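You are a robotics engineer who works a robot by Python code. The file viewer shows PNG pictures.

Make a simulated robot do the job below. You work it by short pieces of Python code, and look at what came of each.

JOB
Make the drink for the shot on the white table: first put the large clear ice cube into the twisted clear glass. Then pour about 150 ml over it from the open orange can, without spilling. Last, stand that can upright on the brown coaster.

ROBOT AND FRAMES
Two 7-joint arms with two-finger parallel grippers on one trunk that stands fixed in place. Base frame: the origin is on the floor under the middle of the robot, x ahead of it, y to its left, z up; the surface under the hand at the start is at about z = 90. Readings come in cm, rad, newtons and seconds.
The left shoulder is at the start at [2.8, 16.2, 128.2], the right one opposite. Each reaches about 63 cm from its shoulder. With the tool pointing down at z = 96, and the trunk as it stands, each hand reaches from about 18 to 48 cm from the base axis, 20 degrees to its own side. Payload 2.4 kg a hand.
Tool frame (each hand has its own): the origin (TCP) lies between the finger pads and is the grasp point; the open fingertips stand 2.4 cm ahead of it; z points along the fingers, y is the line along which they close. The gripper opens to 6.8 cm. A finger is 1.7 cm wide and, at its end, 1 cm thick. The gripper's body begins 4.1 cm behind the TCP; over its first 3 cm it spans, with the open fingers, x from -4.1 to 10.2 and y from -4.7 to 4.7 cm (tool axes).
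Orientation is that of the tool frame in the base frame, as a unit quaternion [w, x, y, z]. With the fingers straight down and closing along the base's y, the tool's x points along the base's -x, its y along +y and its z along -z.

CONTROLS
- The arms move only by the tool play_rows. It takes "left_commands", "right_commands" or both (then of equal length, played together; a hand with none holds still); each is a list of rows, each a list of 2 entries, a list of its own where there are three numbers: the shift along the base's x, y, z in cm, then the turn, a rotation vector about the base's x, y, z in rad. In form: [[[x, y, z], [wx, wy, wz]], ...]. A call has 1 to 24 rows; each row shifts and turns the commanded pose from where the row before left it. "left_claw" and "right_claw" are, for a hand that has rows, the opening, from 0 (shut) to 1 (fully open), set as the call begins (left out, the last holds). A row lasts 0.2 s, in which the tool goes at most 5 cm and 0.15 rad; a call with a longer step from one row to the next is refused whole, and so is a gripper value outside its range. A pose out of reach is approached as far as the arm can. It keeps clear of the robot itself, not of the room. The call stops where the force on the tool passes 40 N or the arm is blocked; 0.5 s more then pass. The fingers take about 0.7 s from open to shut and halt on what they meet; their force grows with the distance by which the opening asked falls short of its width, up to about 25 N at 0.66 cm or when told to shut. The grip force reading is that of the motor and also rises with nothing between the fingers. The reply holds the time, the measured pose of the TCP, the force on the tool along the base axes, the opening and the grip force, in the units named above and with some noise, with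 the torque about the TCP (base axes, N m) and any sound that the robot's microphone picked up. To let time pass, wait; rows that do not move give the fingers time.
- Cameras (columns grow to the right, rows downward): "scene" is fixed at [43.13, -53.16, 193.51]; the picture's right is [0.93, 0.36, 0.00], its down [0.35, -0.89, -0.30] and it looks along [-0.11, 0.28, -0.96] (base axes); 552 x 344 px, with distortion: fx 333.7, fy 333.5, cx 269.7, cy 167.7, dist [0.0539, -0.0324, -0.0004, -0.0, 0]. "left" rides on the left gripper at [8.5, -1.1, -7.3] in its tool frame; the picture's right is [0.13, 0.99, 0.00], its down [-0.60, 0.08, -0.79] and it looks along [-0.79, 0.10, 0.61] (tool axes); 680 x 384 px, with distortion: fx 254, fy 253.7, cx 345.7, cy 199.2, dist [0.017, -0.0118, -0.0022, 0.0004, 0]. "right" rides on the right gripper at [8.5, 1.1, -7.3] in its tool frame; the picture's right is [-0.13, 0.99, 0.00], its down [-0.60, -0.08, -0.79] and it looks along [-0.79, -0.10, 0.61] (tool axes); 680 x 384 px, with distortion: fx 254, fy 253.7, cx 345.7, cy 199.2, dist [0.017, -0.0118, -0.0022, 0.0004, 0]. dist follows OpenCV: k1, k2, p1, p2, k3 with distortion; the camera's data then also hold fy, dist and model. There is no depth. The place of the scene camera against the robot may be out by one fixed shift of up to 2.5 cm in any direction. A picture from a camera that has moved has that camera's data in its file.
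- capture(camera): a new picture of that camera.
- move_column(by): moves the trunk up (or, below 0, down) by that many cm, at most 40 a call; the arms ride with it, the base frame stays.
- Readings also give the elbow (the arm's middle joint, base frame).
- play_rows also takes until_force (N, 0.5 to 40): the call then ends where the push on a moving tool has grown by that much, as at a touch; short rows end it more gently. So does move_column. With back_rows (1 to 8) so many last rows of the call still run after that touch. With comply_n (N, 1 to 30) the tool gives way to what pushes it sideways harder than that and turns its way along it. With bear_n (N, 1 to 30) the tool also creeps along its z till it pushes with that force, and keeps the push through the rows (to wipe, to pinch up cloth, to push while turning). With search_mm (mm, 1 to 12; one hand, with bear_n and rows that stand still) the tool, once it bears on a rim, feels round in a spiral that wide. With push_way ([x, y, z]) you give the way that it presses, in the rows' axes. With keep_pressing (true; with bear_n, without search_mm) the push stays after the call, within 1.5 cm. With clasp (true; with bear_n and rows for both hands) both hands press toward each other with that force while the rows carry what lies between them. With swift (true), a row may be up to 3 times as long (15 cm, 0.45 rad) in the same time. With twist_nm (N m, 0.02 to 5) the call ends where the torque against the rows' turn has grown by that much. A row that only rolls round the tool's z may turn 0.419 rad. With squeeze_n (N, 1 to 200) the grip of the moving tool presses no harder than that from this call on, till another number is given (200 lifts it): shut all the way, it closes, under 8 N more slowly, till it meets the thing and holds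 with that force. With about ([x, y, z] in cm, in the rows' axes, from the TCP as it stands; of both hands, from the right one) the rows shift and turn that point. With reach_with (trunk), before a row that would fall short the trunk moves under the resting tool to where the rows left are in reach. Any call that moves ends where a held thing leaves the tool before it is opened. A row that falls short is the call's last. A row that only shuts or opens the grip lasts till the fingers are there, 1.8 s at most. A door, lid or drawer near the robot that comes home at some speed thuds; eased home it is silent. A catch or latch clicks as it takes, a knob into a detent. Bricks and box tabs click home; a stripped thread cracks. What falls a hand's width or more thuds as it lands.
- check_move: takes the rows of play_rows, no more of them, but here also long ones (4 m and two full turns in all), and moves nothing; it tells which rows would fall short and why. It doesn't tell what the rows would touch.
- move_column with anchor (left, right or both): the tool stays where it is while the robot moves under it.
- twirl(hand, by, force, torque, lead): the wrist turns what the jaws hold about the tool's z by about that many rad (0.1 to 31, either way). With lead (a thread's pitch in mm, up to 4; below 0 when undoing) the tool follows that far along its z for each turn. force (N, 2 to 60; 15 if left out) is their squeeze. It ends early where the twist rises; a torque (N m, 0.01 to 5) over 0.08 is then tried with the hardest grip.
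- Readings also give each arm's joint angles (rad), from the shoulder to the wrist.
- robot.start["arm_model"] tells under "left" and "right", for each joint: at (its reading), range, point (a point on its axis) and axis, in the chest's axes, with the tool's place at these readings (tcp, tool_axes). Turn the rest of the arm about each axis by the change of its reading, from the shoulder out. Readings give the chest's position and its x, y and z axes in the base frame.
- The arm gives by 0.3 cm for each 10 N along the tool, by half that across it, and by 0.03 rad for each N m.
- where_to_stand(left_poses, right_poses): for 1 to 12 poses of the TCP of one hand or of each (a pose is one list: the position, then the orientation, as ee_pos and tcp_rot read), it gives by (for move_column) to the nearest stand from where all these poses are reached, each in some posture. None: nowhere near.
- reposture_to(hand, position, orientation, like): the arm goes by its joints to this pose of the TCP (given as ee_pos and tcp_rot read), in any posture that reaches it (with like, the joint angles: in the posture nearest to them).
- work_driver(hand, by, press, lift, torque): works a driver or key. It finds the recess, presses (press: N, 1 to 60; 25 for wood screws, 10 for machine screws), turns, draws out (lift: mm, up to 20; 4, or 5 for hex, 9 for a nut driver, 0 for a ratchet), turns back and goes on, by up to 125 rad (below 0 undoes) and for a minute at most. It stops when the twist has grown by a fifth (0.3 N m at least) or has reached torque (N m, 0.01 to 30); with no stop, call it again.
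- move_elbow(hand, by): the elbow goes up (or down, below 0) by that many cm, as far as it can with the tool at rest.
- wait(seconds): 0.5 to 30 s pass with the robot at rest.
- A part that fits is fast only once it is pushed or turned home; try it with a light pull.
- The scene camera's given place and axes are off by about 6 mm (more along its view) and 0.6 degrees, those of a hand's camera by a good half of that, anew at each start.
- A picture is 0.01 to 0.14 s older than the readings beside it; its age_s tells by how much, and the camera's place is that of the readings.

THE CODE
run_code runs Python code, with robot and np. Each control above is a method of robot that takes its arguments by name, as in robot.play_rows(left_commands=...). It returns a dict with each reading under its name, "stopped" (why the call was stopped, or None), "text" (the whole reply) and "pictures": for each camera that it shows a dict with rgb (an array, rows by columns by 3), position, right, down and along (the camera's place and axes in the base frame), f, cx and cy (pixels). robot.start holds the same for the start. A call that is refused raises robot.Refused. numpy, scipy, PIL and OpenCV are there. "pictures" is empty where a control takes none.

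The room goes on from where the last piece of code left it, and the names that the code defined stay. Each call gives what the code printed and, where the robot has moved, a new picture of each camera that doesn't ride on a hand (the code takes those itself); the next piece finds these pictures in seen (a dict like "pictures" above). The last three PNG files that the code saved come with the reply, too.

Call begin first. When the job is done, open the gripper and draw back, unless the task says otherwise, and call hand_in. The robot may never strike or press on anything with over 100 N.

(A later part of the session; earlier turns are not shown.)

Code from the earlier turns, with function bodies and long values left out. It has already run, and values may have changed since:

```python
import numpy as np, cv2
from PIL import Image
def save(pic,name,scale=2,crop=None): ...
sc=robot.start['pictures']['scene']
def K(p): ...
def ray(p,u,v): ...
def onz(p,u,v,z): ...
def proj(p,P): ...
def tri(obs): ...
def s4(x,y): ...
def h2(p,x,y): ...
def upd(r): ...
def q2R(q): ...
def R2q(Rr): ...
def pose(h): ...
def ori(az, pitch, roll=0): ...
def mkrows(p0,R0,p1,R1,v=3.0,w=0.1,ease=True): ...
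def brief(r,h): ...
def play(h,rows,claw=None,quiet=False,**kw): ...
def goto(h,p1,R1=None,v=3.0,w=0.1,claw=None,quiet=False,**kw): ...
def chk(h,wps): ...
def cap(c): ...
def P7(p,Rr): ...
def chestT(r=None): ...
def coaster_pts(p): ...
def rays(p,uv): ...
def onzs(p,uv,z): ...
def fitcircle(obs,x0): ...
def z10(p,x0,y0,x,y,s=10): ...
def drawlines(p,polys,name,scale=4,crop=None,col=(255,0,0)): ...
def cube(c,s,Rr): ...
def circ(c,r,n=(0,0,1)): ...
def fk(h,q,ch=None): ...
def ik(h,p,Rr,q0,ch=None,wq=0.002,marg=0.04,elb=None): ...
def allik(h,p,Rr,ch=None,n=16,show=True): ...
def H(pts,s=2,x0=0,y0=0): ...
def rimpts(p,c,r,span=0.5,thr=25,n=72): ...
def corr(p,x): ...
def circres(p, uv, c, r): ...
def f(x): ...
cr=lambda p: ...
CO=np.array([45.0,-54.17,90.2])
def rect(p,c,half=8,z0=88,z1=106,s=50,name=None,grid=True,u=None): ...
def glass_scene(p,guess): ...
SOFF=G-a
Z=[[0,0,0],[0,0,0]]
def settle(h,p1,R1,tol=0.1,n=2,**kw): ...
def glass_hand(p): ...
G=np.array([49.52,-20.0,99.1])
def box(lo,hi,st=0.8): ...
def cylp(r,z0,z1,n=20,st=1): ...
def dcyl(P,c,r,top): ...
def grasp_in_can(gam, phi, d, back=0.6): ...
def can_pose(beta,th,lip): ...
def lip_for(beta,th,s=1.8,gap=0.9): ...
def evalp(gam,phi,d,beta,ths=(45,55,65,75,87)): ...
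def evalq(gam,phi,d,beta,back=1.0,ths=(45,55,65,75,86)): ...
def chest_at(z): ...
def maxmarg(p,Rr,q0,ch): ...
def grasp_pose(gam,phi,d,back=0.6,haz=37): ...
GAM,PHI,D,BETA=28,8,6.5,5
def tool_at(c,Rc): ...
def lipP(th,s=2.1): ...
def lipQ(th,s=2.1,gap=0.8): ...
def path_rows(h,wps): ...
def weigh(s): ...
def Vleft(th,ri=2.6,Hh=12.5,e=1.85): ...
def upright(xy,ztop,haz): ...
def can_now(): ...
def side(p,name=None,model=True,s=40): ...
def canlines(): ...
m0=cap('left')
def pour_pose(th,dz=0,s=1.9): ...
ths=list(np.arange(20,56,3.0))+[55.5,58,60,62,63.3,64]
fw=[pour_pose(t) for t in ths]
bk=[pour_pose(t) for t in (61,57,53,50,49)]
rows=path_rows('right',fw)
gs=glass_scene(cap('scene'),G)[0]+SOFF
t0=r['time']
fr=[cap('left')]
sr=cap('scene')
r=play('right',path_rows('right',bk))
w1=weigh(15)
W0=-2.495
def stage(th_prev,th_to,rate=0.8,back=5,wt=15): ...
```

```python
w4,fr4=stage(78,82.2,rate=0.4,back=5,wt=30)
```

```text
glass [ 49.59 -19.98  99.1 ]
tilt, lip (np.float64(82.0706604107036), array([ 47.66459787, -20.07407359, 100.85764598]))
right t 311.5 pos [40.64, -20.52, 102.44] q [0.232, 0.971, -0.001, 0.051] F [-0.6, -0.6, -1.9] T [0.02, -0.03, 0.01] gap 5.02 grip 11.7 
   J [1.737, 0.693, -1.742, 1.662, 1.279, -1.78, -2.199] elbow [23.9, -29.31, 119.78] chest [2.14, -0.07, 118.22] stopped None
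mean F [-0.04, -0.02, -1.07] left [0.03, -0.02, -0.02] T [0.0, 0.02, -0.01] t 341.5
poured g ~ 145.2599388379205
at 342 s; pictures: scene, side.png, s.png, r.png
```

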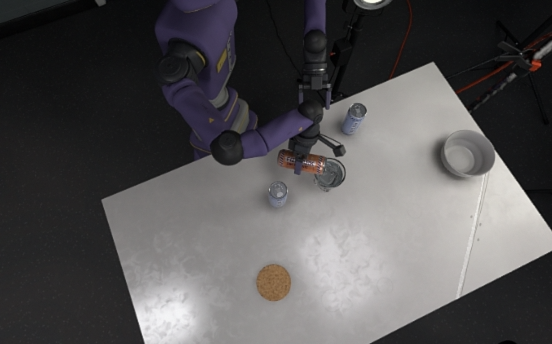

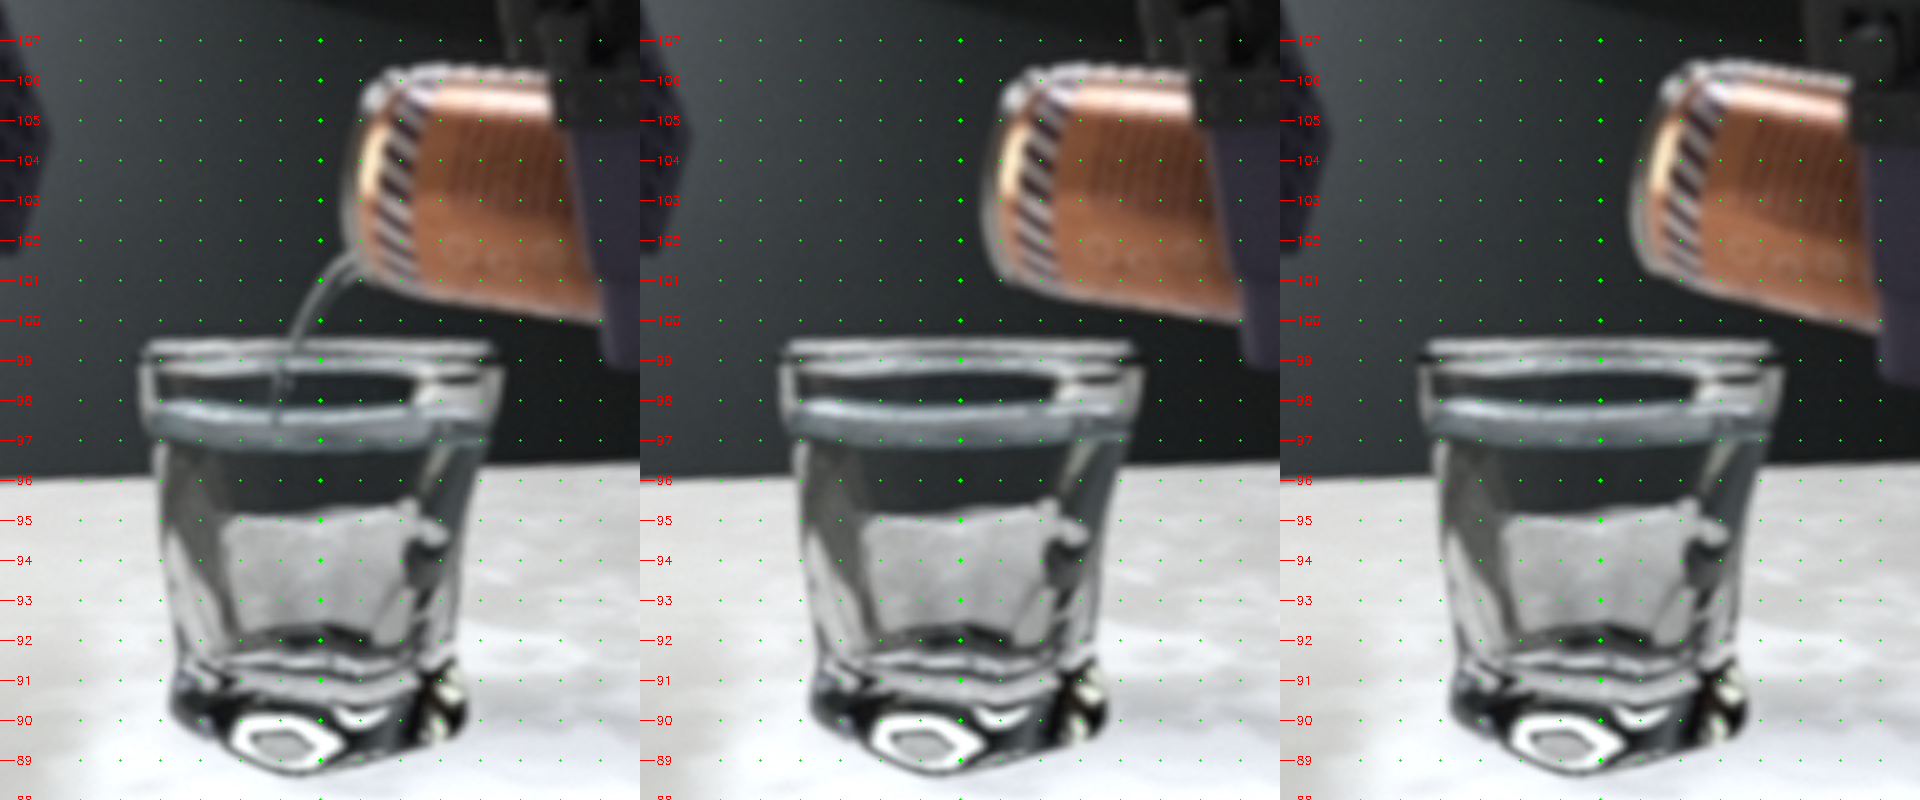

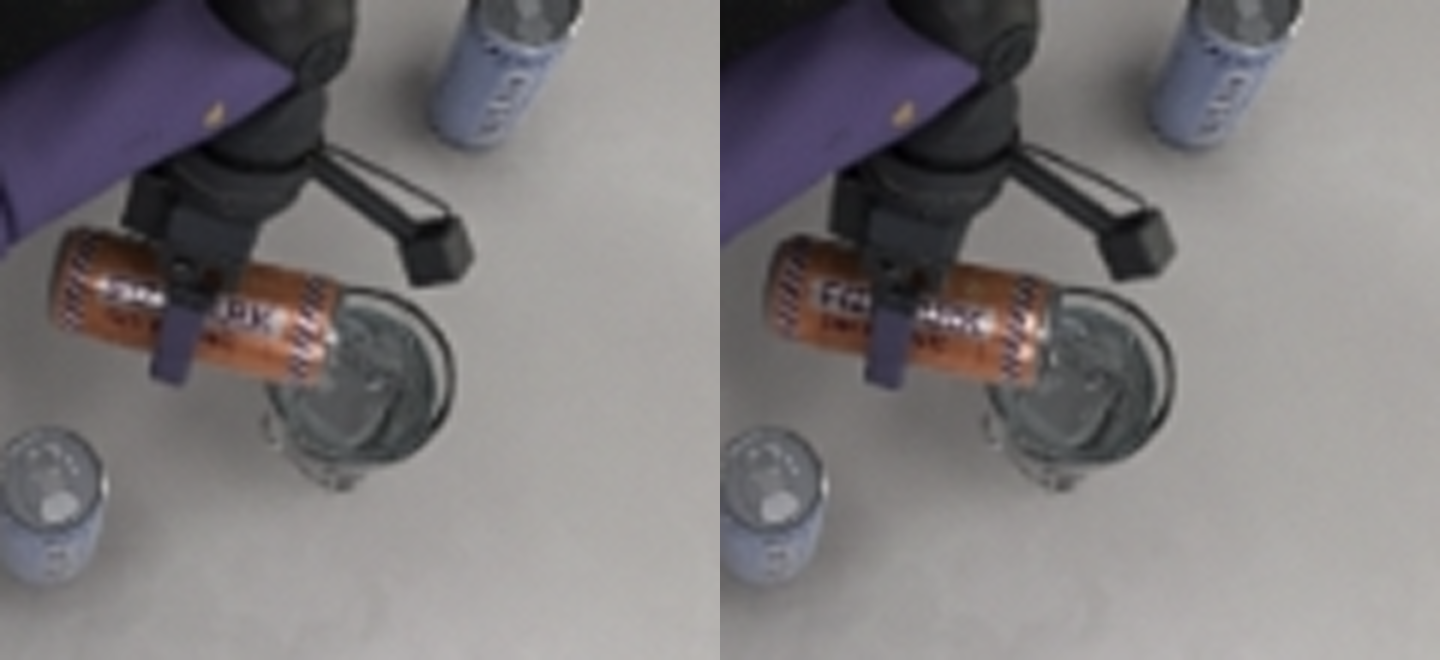

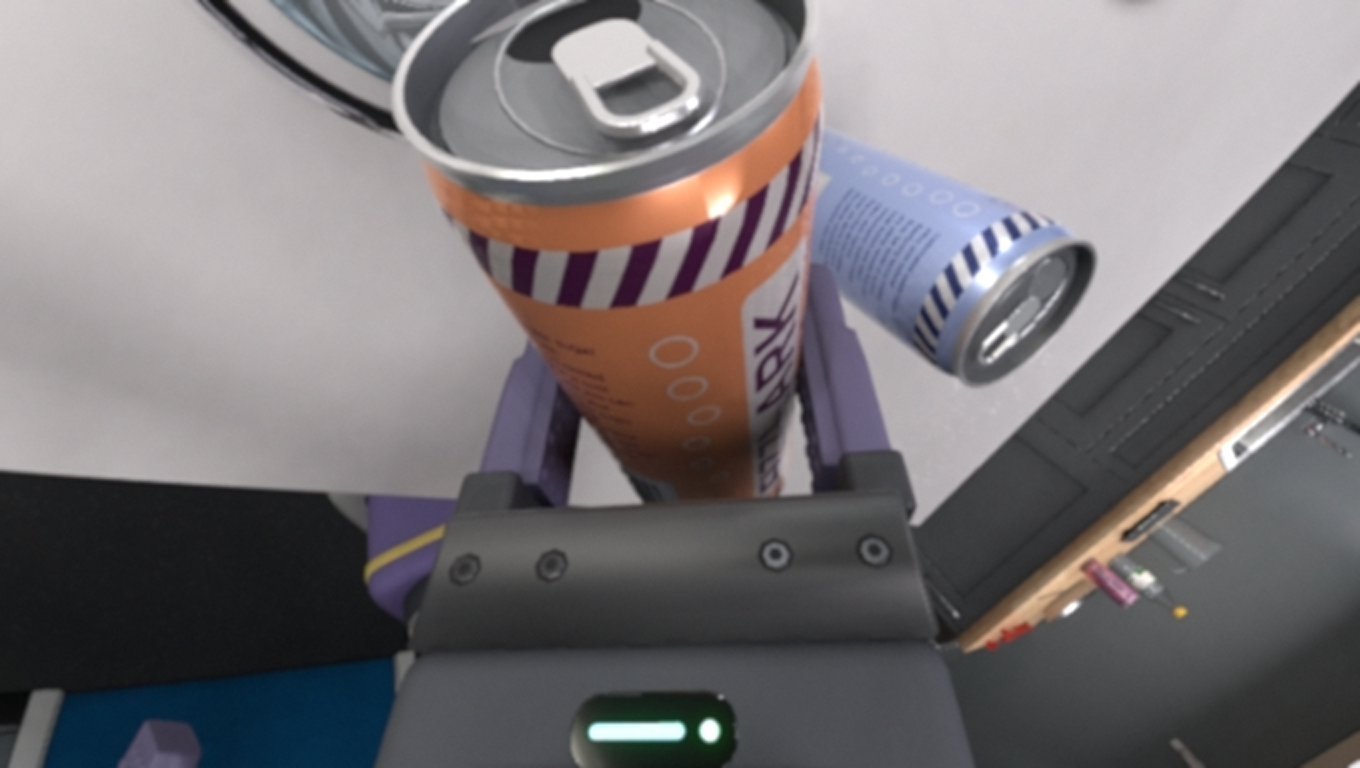

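```python
ths=list(np.linspace(75,18,22))
wps=[pour_pose(t,dz=min(1.0,0.15*(i+1)),s=2.1) for i,t in enumerate(ths)]
r=play('right',path_rows('right',wps))
w5=weigh(30); print('poured g',(w5-W0)/9.81*1000, 'mean of both',((w5+w4)/2-W0)/9.81*1000)
m1=cap('left'); Image.fromarray(np.hstack([rect(f_,G,9,z0=88,z1=104,s=45) for f_ in (m0,m1)])).save('side.png')
```

```text
right t 346.3 pos [42.36, -20.53, 105.91] q [0.158, 0.831, -0.117, 0.52] F [-0.3, 0.1, -0.7] T [-0.04, -0.02, 0.04] gap 5.02 grip 11.6 
   J [1.689, 0.935, -1.866, 2.224, 0.314, -1.627, -1.461] elbow [19.75, -34.0, 118.09] chest [2.18, -0.13, 118.06] stopped None
mean F [0.01, 0.02, -1.12] left [0.04, -0.03, -0.02] T [0.02, -0.01, 0.01] t 376.3
poured g 140.16309887869522 mean of both 142.7115188583078
at 376 s; pictures: scene, side.png
```

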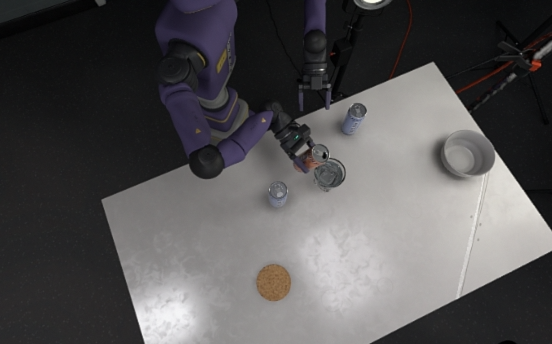

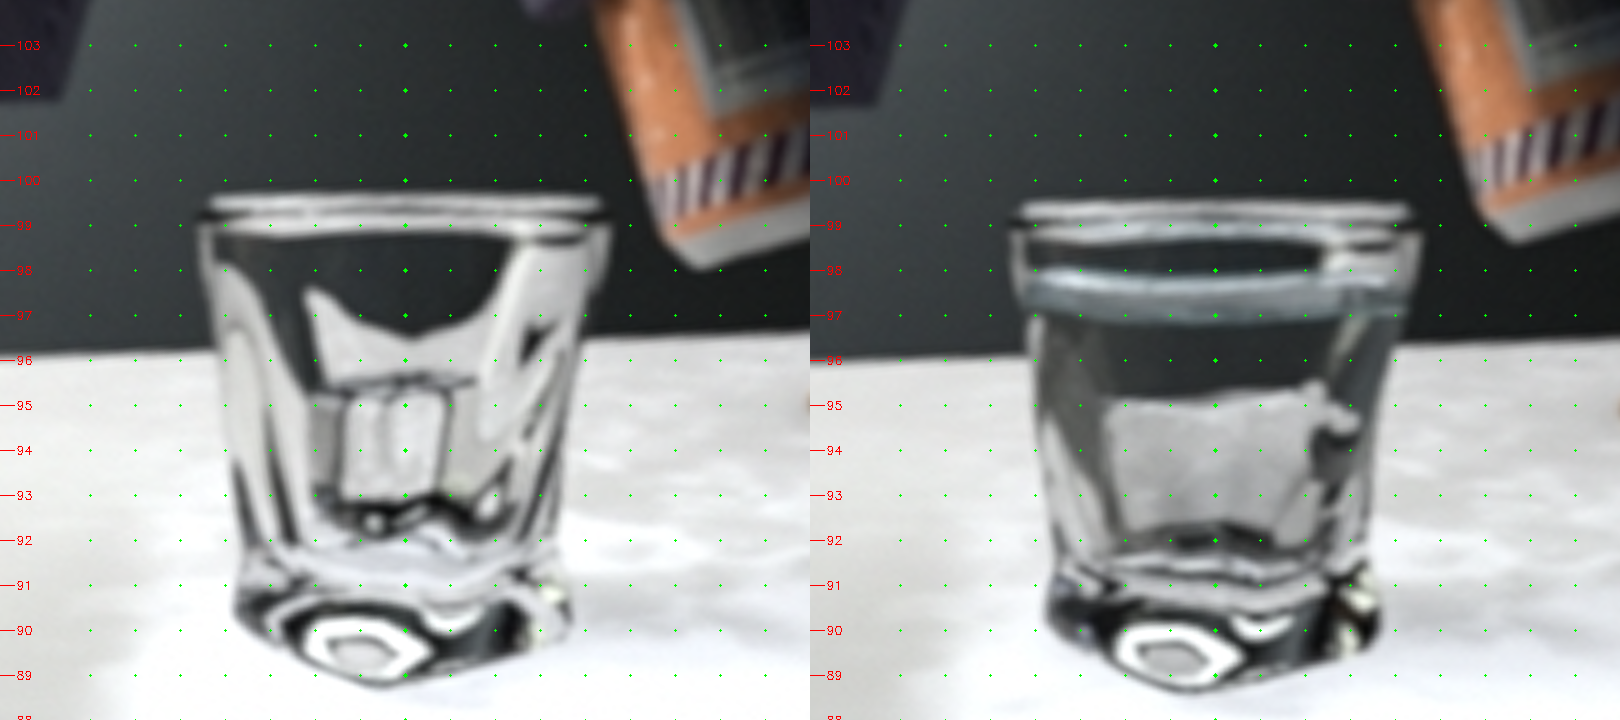

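```python
wps=[pour_pose(t,dz=max(0,1-0.06*i),s=2.0) for i,t in enumerate(np.linspace(20,76,24))]
r=play('right',path_rows('right',wps))
r=play('right',path_rows('right',[pour_pose(t) for t in (77,78,79,80)]),quiet=True); print(can_now()[2:])
w6,fr6=stage(80.2,83.1,rate=0.4,back=6,wt=30)
```

```text
right t 381.6 pos [40.55, -20.58, 102.49] q [0.23, 0.971, -0.002, 0.061] F [-0.2, -0.3, -1.8] T [0.02, -0.02, 0.01] gap 5.02 grip 12.0 
   J [1.751, 0.7, -1.747, 1.684, 1.278, -1.772, -2.18] elbow [23.52, -29.71, 119.92] chest [2.28, -0.06, 118.04] stopped None
(np.float64(79.91080912541044), array([ 47.63973856, -20.01977638, 100.90620778]))
glass [ 49.53 -19.94  99.1 ]
tilt, lip (np.float64(83.13217651044314), array([ 47.6743078 , -20.27126636, 100.66143592]))
right t 387.3 pos [40.66, -20.55, 102.71] q [0.232, 0.971, 0.0, 0.049] F [-0.3, 1.0, -0.4] T [0.0, 0.03, 0.04] gap 5.01 grip 12.0 
   J [1.747, 0.688, -1.738, 1.658, 1.292, -1.791, -2.203] elbow [23.68, -29.73, 119.69] chest [2.27, -0.07, 118.04] stopped None
mean F [-0.03, -0.06, -1.02] left [0.01, 0.02, -0.01] T [0.03, 0.01, 0.02] t 417.3
poured g ~ 150.35677879714575
at 417 s; pictures: scene, side.png, s.png, r.png
```

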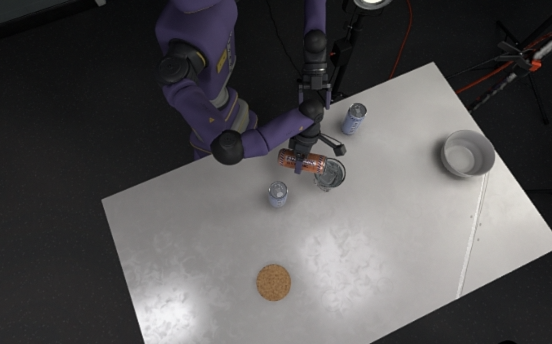

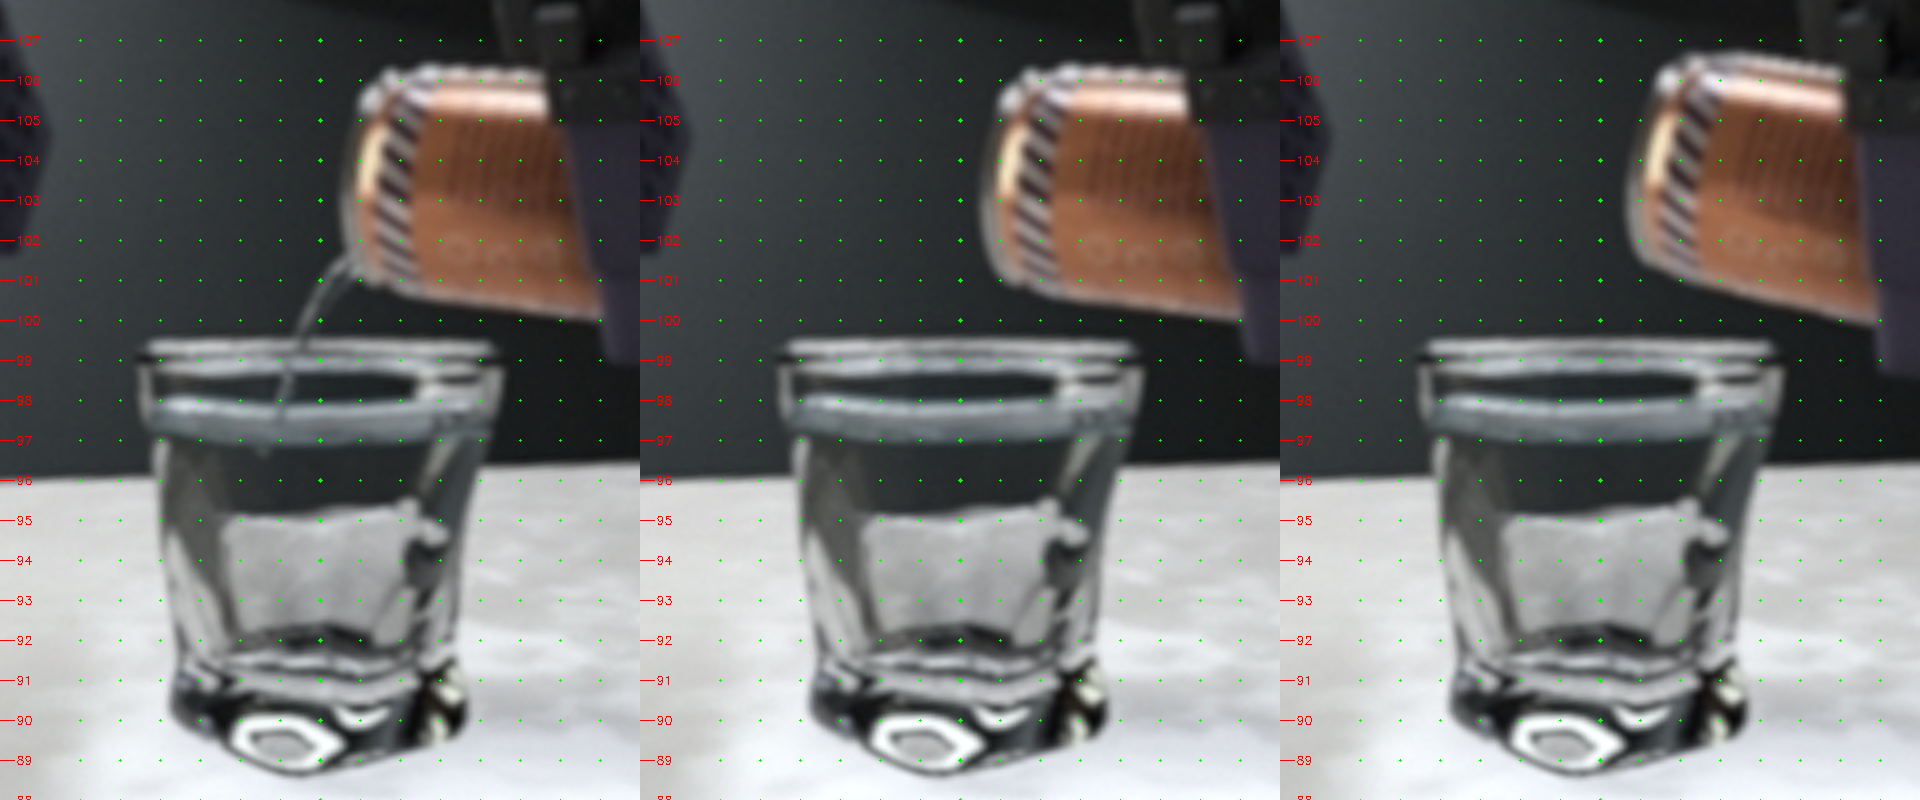

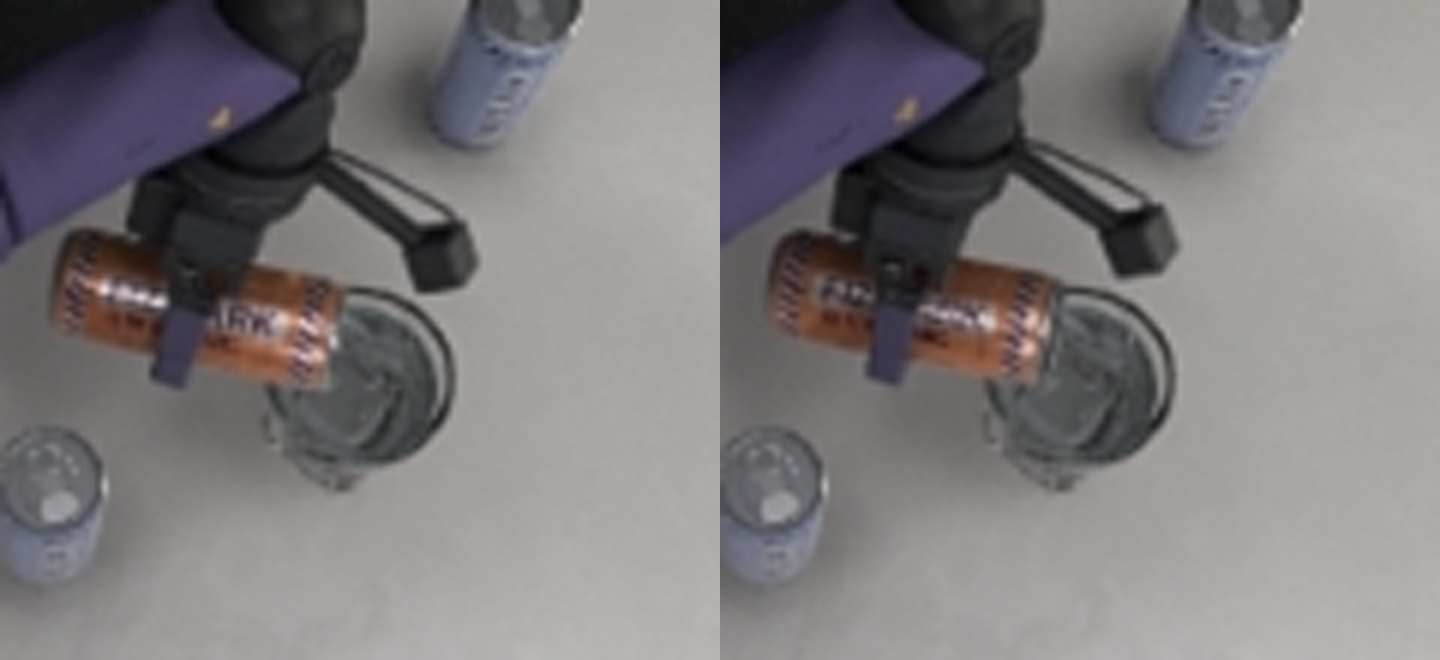

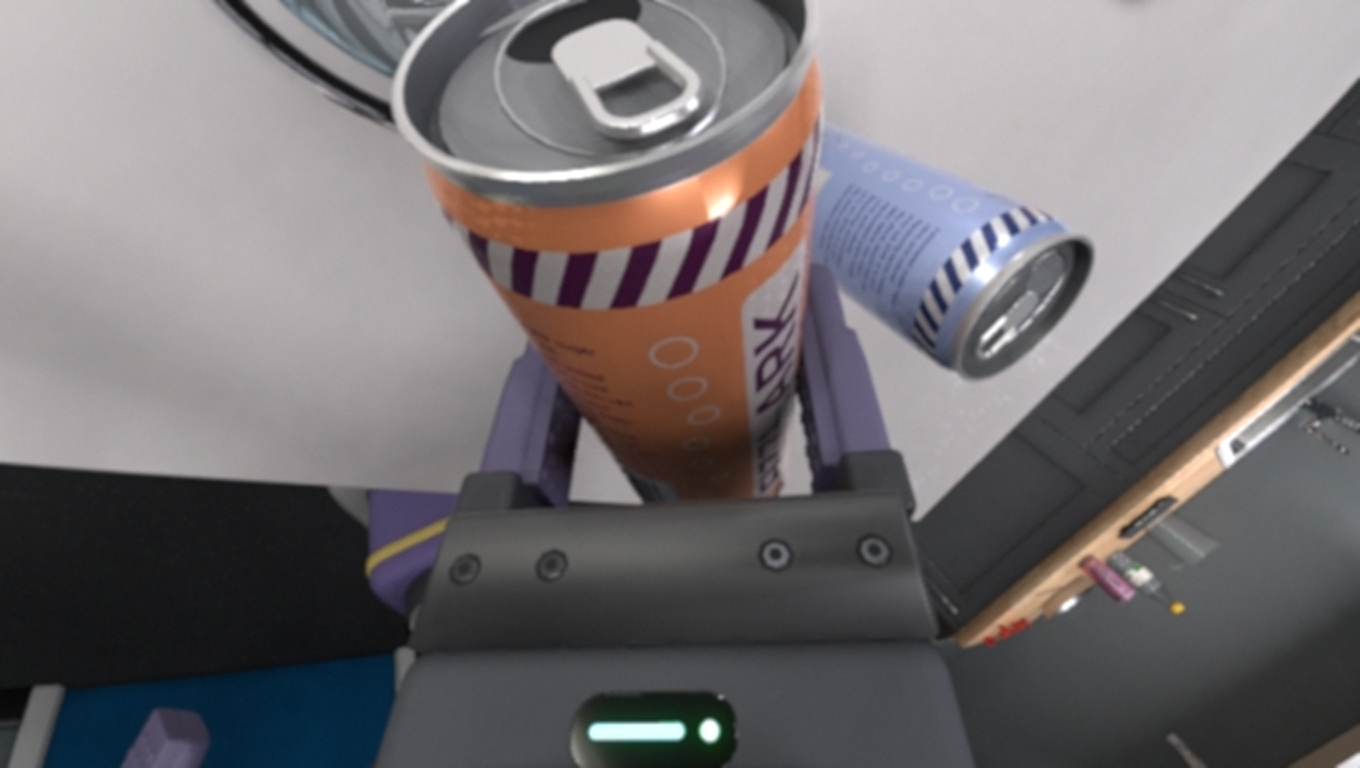

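```python
ths=list(np.linspace(75,18,22))
r=play('right',path_rows('right',[pour_pose(t,dz=min(1.0,0.15*(i+1)),s=2.1) for i,t in enumerate(ths)]))
r=goto('right',*tool_at(*can_pose(BETA,12,[46.3,-20.3,117])),v=1.2,w=.04)
r=goto('right',*upright([42,-24],120.5,-2),v=1.2,w=.05)
goto('left',[35,3,114],ori(-50,40,180),v=2)
HAZ=-10
W=[upright([43,-40],120.5,HAZ),upright([41,-50.5],113,HAZ),upright(CO,110,HAZ),upright(CO,103,HAZ)]
rr=chk('right',W)
if 'every row' in rr['text']:
    goto('right',*W[0],v=1.8,w=.05); goto('right',*W[1],v=1.5,w=.05)
    k8=cr(cap('right')); drawlines(k8,[circ(CO,4.87)],'r.png',2)
    sN=cap('scene'); print(onzs(sN,coaster_pts(sN),90.2).mean(0),onzs(sc,coaster_pts(sc),90.2).mean(0))
```

```text
right t 422.1 pos [42.4, -20.36, 105.87] q [0.157, 0.83, -0.118, 0.522] F [-0.1, 0.6, -1.5] T [0.03, 0.01, 0.01] gap 5.01 grip 11.8 
   J [1.618, 0.934, -1.82, 2.213, 0.271, -1.634, -1.47] elbow [19.87, -33.86, 117.92] chest [2.08, -0.02, 118.72] stopped None
right t 424.0 pos [41.97, -20.41, 111.18] q [0.153, 0.802, -0.127, 0.564] F [0.4, -0.3, -0.5] T [-0.01, 0.05, 0.03] gap 5.01 grip 11.5 
   J [1.709, 0.97, -1.747, 2.295, 0.295, -1.7, -1.511] elbow [18.92, -34.74, 119.49] chest [2.07, -0.01, 118.72] stopped None
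right t 425.9 pos [41.63, -23.63, 114.04] q [0.166, 0.732, -0.19, 0.633] F [-0.4, 0.3, -2.2] T [0.01, -0.01, -0.01] gap 5.01 grip 11.6 
   J [1.709, 1.054, -1.749, 2.323, 0.112, -1.761, -1.433] elbow [17.64, -35.52, 119.31] chest [2.07, -0.03, 118.72] stopped None
left t 428.1 pos [35.04, 3.14, 113.8] q [0.383, 0.385, 0.82, -0.18] F [-0.4, 0.0, 0.5] T [0.0, 0.0, -0.01] gap 6.8 grip 0.0 
   J [1.735, 0.929, -1.382, 2.288, -1.815, 0.976, -2.527] elbow [19.74, 33.61, 120.52] chest [2.15, 0.06, 118.49] stopped None
every row is in reach
right t 431.2 pos [42.37, -39.84, 114.0] q [0.21, 0.714, -0.244, 0.622] F [-0.5, 0.4, -1.5] T [-0.02, 0.01, -0.02] gap 5.01 grip 11.3 
   J [1.682, 1.45, -1.703, 2.037, 0.082, -1.234, -1.529] elbow [8.98, -39.68, 118.36] chest [2.06, -0.16, 118.6] stopped None
right t 434.1 pos [40.53, -50.12, 106.65] q [0.211, 0.717, -0.243, 0.618] F [-0.1, 1.2, -1.0] T [0.04, 0.02, -0.01] gap 5.01 grip 11.9 
   J [1.485, 1.557, -1.798, 1.684, -0.222, -0.796, -1.183] elbow [6.48, -40.37, 117.3] chest [2.05, -0.21, 118.6] stopped None
[ 45.39211763 -55.78727499  90.2       ] [ 45.16870249 -55.51561226  90.2       ]
at 434 s; pictures: scene, r.png
```

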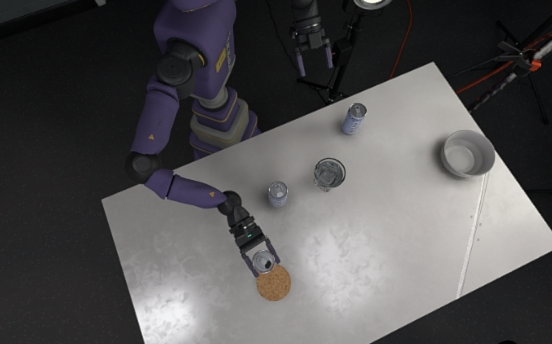

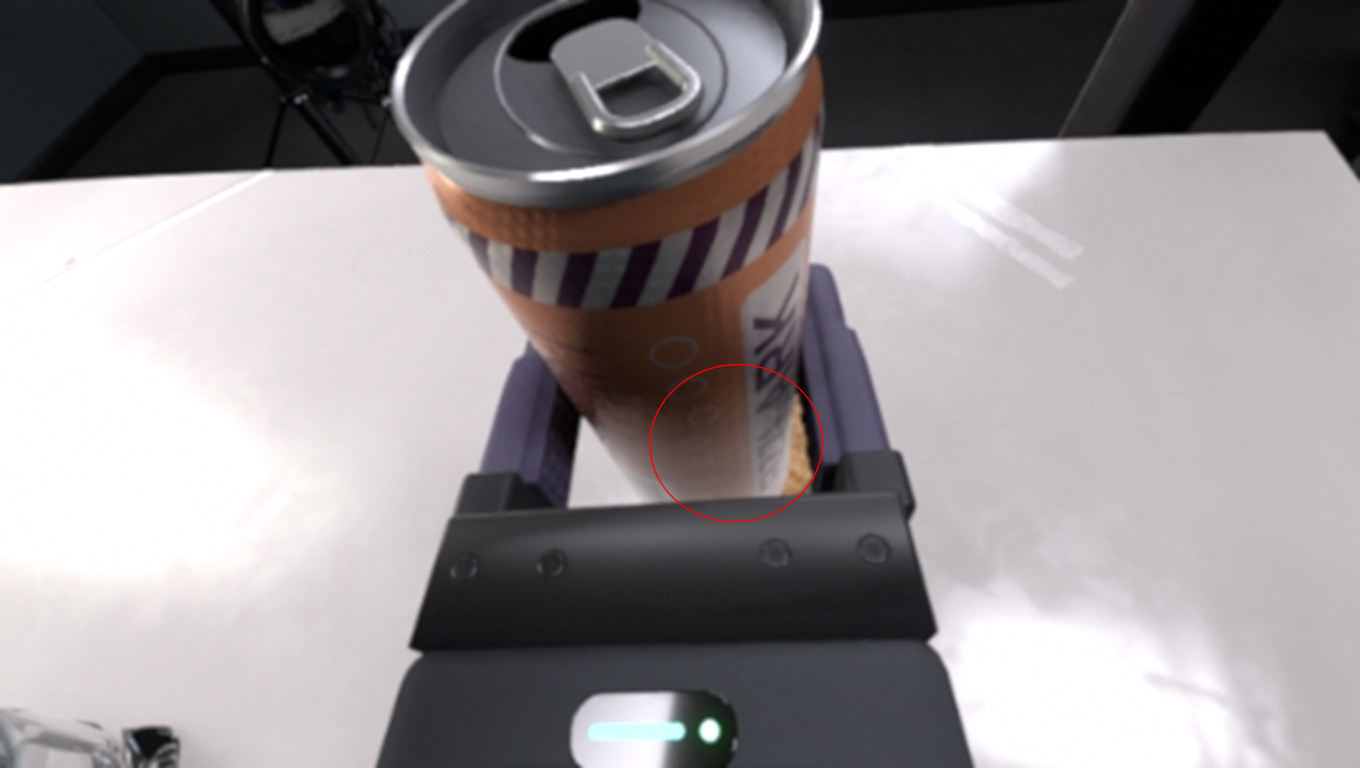

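```python
r=goto('right',*upright(CO,108,HAZ),v=1.2)
r=goto('right',*upright(CO,104.6,HAZ),v=.8,until_force=3)
if not r['stopped']:
    settle('right',*upright(CO,104.6,HAZ),tol=.15)
    print(can_now()[0],can_now()[2])
    r=play('right',[[[0,0,-0.08],[0,0,0]]]*22,until_force=2.0)
print(can_now()[0],can_now()[2]); weigh(2)
k9=cr(cap('right')); drawlines(k9,[circ(CO,4.87)],'r.png',2)
save(cap('scene'),'s.png',6,(210,220,330,320))
```

```text
right t 436.6 pos [44.49, -53.72, 101.56] q [0.211, 0.714, -0.242, 0.622] F [0.3, 0.4, -1.7] T [-0.01, -0.01, -0.04] gap 5.01 grip 12.0 
   J [1.323, 1.278, -1.819, 1.169, -0.45, -0.63, -0.801] elbow [12.46, -38.53, 115.18] chest [2.08, -0.12, 118.62] stopped None
right t 438.8 pos [44.48, -53.98, 97.96] q [0.211, 0.714, -0.242, 0.622] F [0.3, 0.0, -1.5] T [-0.01, 0.02, 0.0] gap 5.01 grip 11.1 
   J [1.199, 1.178, -1.81, 1.014, -0.569, -0.639, -0.609] elbow [13.87, -37.31, 113.33] chest [2.09, -0.11, 118.62] stopped None
[ 45.08439809 -54.05676114 104.5820279 ] 0.1980505364392934
time: 442.8
left_ee_pos: [35.01, 2.96, 113.92]
left_tcp_rot: [0.383, 0.385, 0.82, -0.18]
left_force: [-0.3, 0.2, -0.1]
left_torque: [-0.03, 0.04, -0.03]
left_finger_gap: 6.8
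left_grip_force: 0.1
left_joint angles: [1.733, 0.932, -1.382, 2.288, -1.813, 0.974, -2.531]
left_elbow: [19.63, 34.0, 120.36]
right_ee_pos: [44.54, -53.77, 97.08]
right_tcp_rot: [0.211, 0.714, -0.242, 0.622]
right_force: [-0.5, 0.1, -2.3]
right_torque: [-0.02, 0.01, -0.03]
right_finger_gap: 5.01
right_grip_force: 11.4
right_joint angles: [1.171, 1.154, -1.806, 0.981, -0.59, -0.644, -0.574]
right_elbow: [14.1, -37.24, 112.37]
right joints allow a turn about the tool's z of: [6.283, -2.618]
trunk travel left (down, up): [-39.8, 45.1]
chest position: [2.09, -0.11, 118.62]
chest axes: [[0.9977, 0.0001, -0.0683], [0.0, 1.0, 0.0017], [0.0683, -0.0017, 0.9977]]
stopped in row 15 (right hand): the force on the tool changed by as much as was asked; the commanded pose now lies on the row's line, as far along as the tool got
right t 442.8 pos [44.54, -53.77, 97.08] q [0.211, 0.714, -0.242, 0.622] F [-0.5, 0.1, -2.3] T [-0.02, 0.01, -0.03] gap 5.01 grip 11.4 
   J [1.171, 1.154, -1.806, 0.981, -0.59, -0.644, -0.574] elbow [14.1, -37.24, 112.37] chest [2.09, -0.11, 118.62] stopped stopped in row 15 (right hand): the force on the tool changed by as much as was asked; the commanded pose now lies on the row's line, as far along as the tool got
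[ 45.02439809 -54.09676114 103.5620279 ] 0.1980505364392934
mean F [-0.04, -0.07, -1.18] left [0.02, 0.01, -0.14] T [0.0, 0.02, 0.01] t 444.8
at 445 s; pictures: scene, r.png, s.png
```

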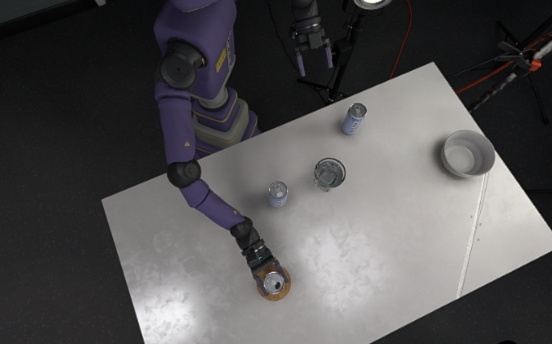

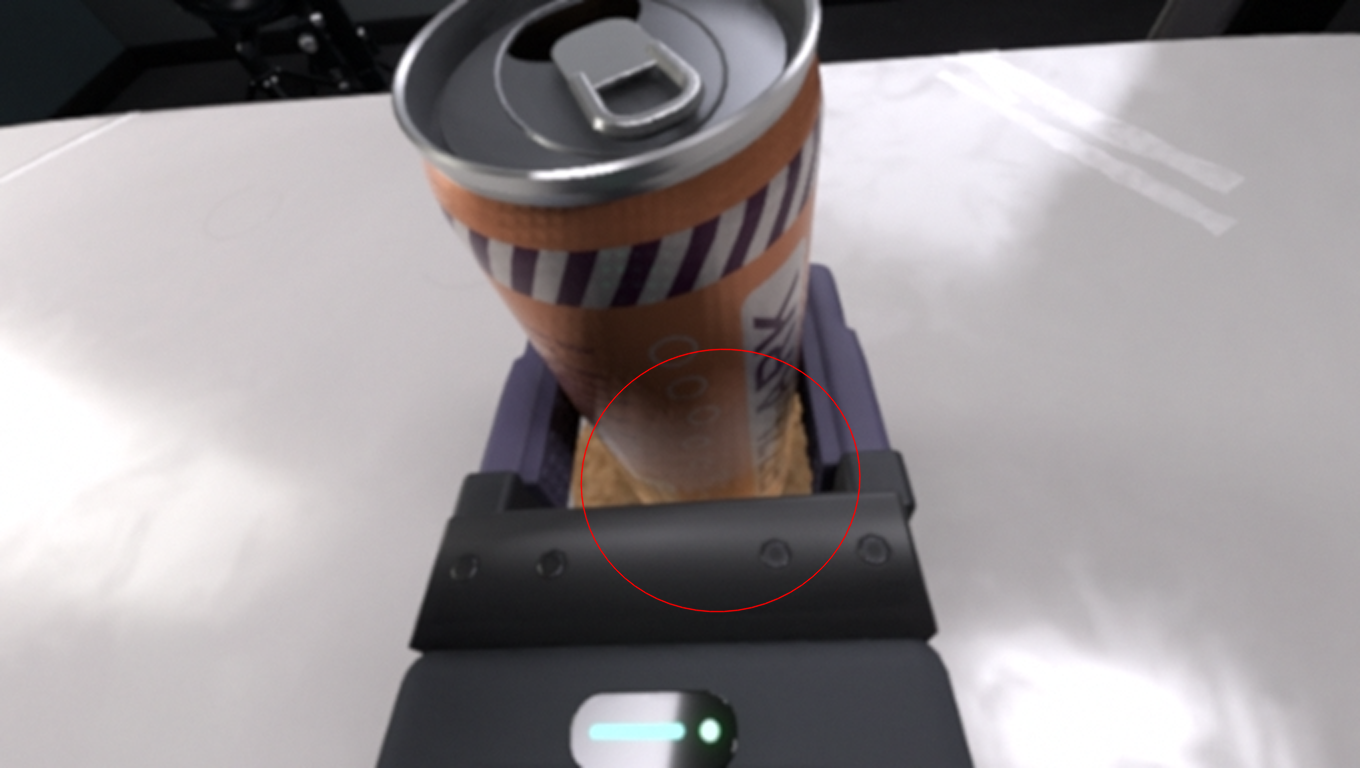

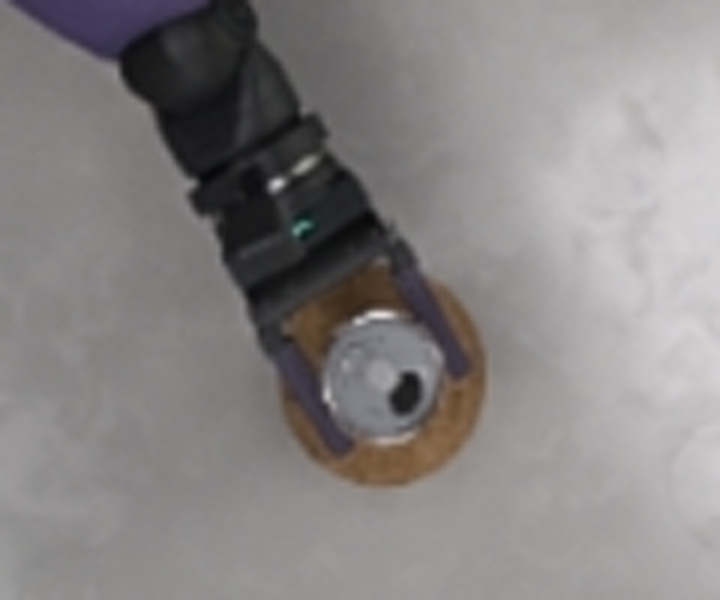

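```python
ok=False
for i in range(10):
    r=upd(robot.play_rows(right_commands=[[[0,0,-0.05],[0,0,0]]]+[Z]*5))
    print(r['right_ee_pos'],r['right_mean force'])
    if r['right_mean force'][2]>-0.2: ok=True;break
if ok:
    r=play('right',[Z]*4,claw=5.8/6.8); r=play('right',[Z]*4,claw=1)
    weigh(1.5)
k9=cr(cap('right')); drawlines(k9,[],'r.png',2);
```

```text
[44.53, -53.78, 97.06] [0.39, -0.35, 1.84]
right t 447.3 pos [44.47, -53.71, 97.05] q [0.21, 0.714, -0.242, 0.623] F [-0.1, 0.4, 0.6] T [0.02, 0.01, -0.03] gap 5.83 grip 0.1 
   J [1.168, 1.15, -1.806, 0.976, -0.592, -0.642, -0.569] elbow [14.09, -37.06, 112.24] chest [2.08, -0.09, 118.62] stopped None
right t 448.5 pos [44.46, -53.72, 97.09] q [0.21, 0.715, -0.242, 0.622] F [-0.4, -0.1, 0.8] T [0.03, 0.02, 0.04] gap 6.83 grip 0.0 
   J [1.169, 1.152, -1.806, 0.979, -0.59, -0.642, -0.572] elbow [14.09, -37.06, 112.24] chest [2.08, -0.09, 118.62] stopped None
mean F [0.16, -0.08, -0.08] left [0.21, -0.06, 0.0] T [0.02, 0.02, 0.01] t 450.0
at 450 s; pictures: scene, r.png
```

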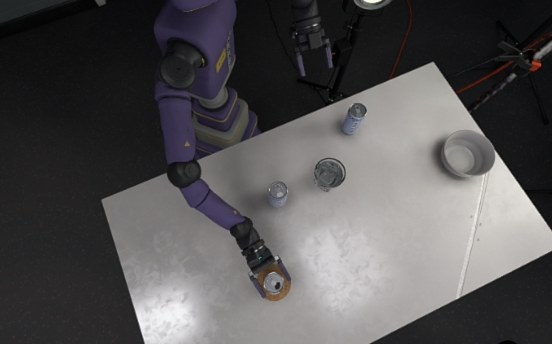

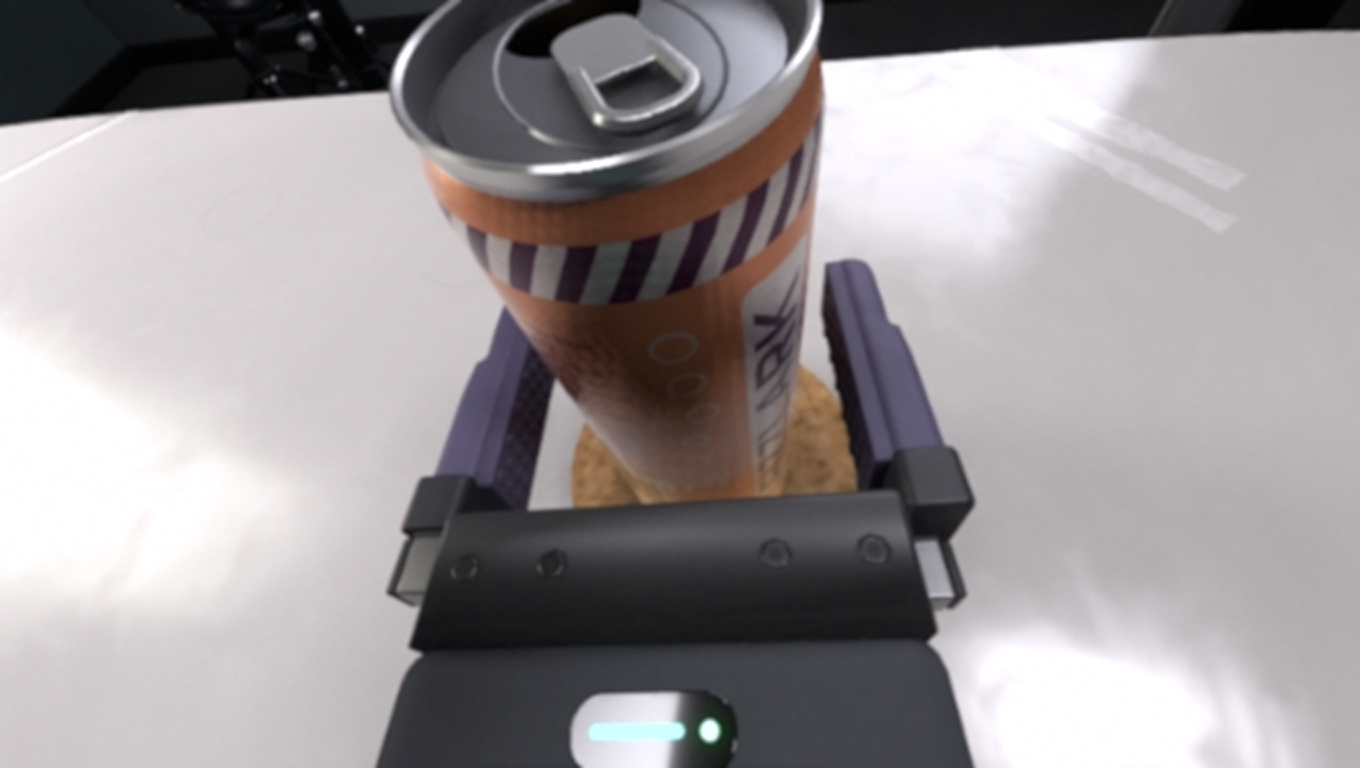

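```python
p,Rr=pose('right'); z_=Rr.apply([0,0,1])
r=goto('right',p-7*z_+[0,0,1],Rr,v=1)
f1=cr(cap('right'))
p2,_=pose('right')
goto('right',p2+[-1,1,17],ori(-38,20),v=2.5)
goto('right',[41,-26,114],ori(-5,50),v=2.5)
f2=cr(cap('right'))
goto('right',[33,-36,121],ori(-30,35),v=2.5)
upd(robot.wait(seconds=2))
sF=cap('scene')
save(f1,'f1.png');save(f2,'f2.png',4,(150,0,500,230))
Image.fromarray(np.hstack([drawlines(x,[],None,3,(190,80,510,320)) for x in (sc,sF)])).save('s.png')
```

```text
right t 452.7 pos [38.95, -49.5, 99.22] q [0.21, 0.714, -0.243, 0.622] F [1.1, 0.3, 0.8] T [0.02, -0.01, 0.01] gap 6.83 grip 0.1 
   J [1.185, 1.449, -1.801, 1.583, -0.49, -0.913, -0.803] elbow [8.11, -39.71, 115.63] chest [2.03, -0.09, 118.62] stopped None
right t 455.2 pos [37.95, -48.4, 116.13] q [0.187, 0.775, -0.265, 0.541] F [-0.9, 0.6, -0.2] T [0.01, -0.02, 0.01] gap 6.83 grip 0.0 
   J [1.463, 1.695, -1.25, 1.878, 0.6, -0.969, -2.009] elbow [3.04, -40.18, 118.67] chest [2.04, -0.12, 117.94] stopped None
right t 458.3 pos [41.15, -26.09, 113.95] q [0.014, 0.939, -0.041, 0.341] F [-0.4, 0.4, -0.7] T [0.01, -0.02, 0.04] gap 6.83 grip 0.1 
   J [1.571, 1.234, -1.131, 2.012, 1.194, -1.45, -2.32] elbow [13.7, -37.94, 119.04] chest [2.19, -0.15, 118.67] stopped None
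right t 460.4 pos [32.92, -36.13, 121.05] q [0.119, 0.857, -0.232, 0.445] F [0.5, 0.2, 0.8] T [0.02, 0.0, -0.01] gap 6.83 grip 0.0 
   J [1.676, 1.597, -0.97, 2.234, 1.096, -1.625, -2.133] elbow [5.2, -40.3, 119.23] chest [2.08, -0.02, 118.01] stopped None
at 462 s; pictures: scene, f1.png, f2.png, s.png
```

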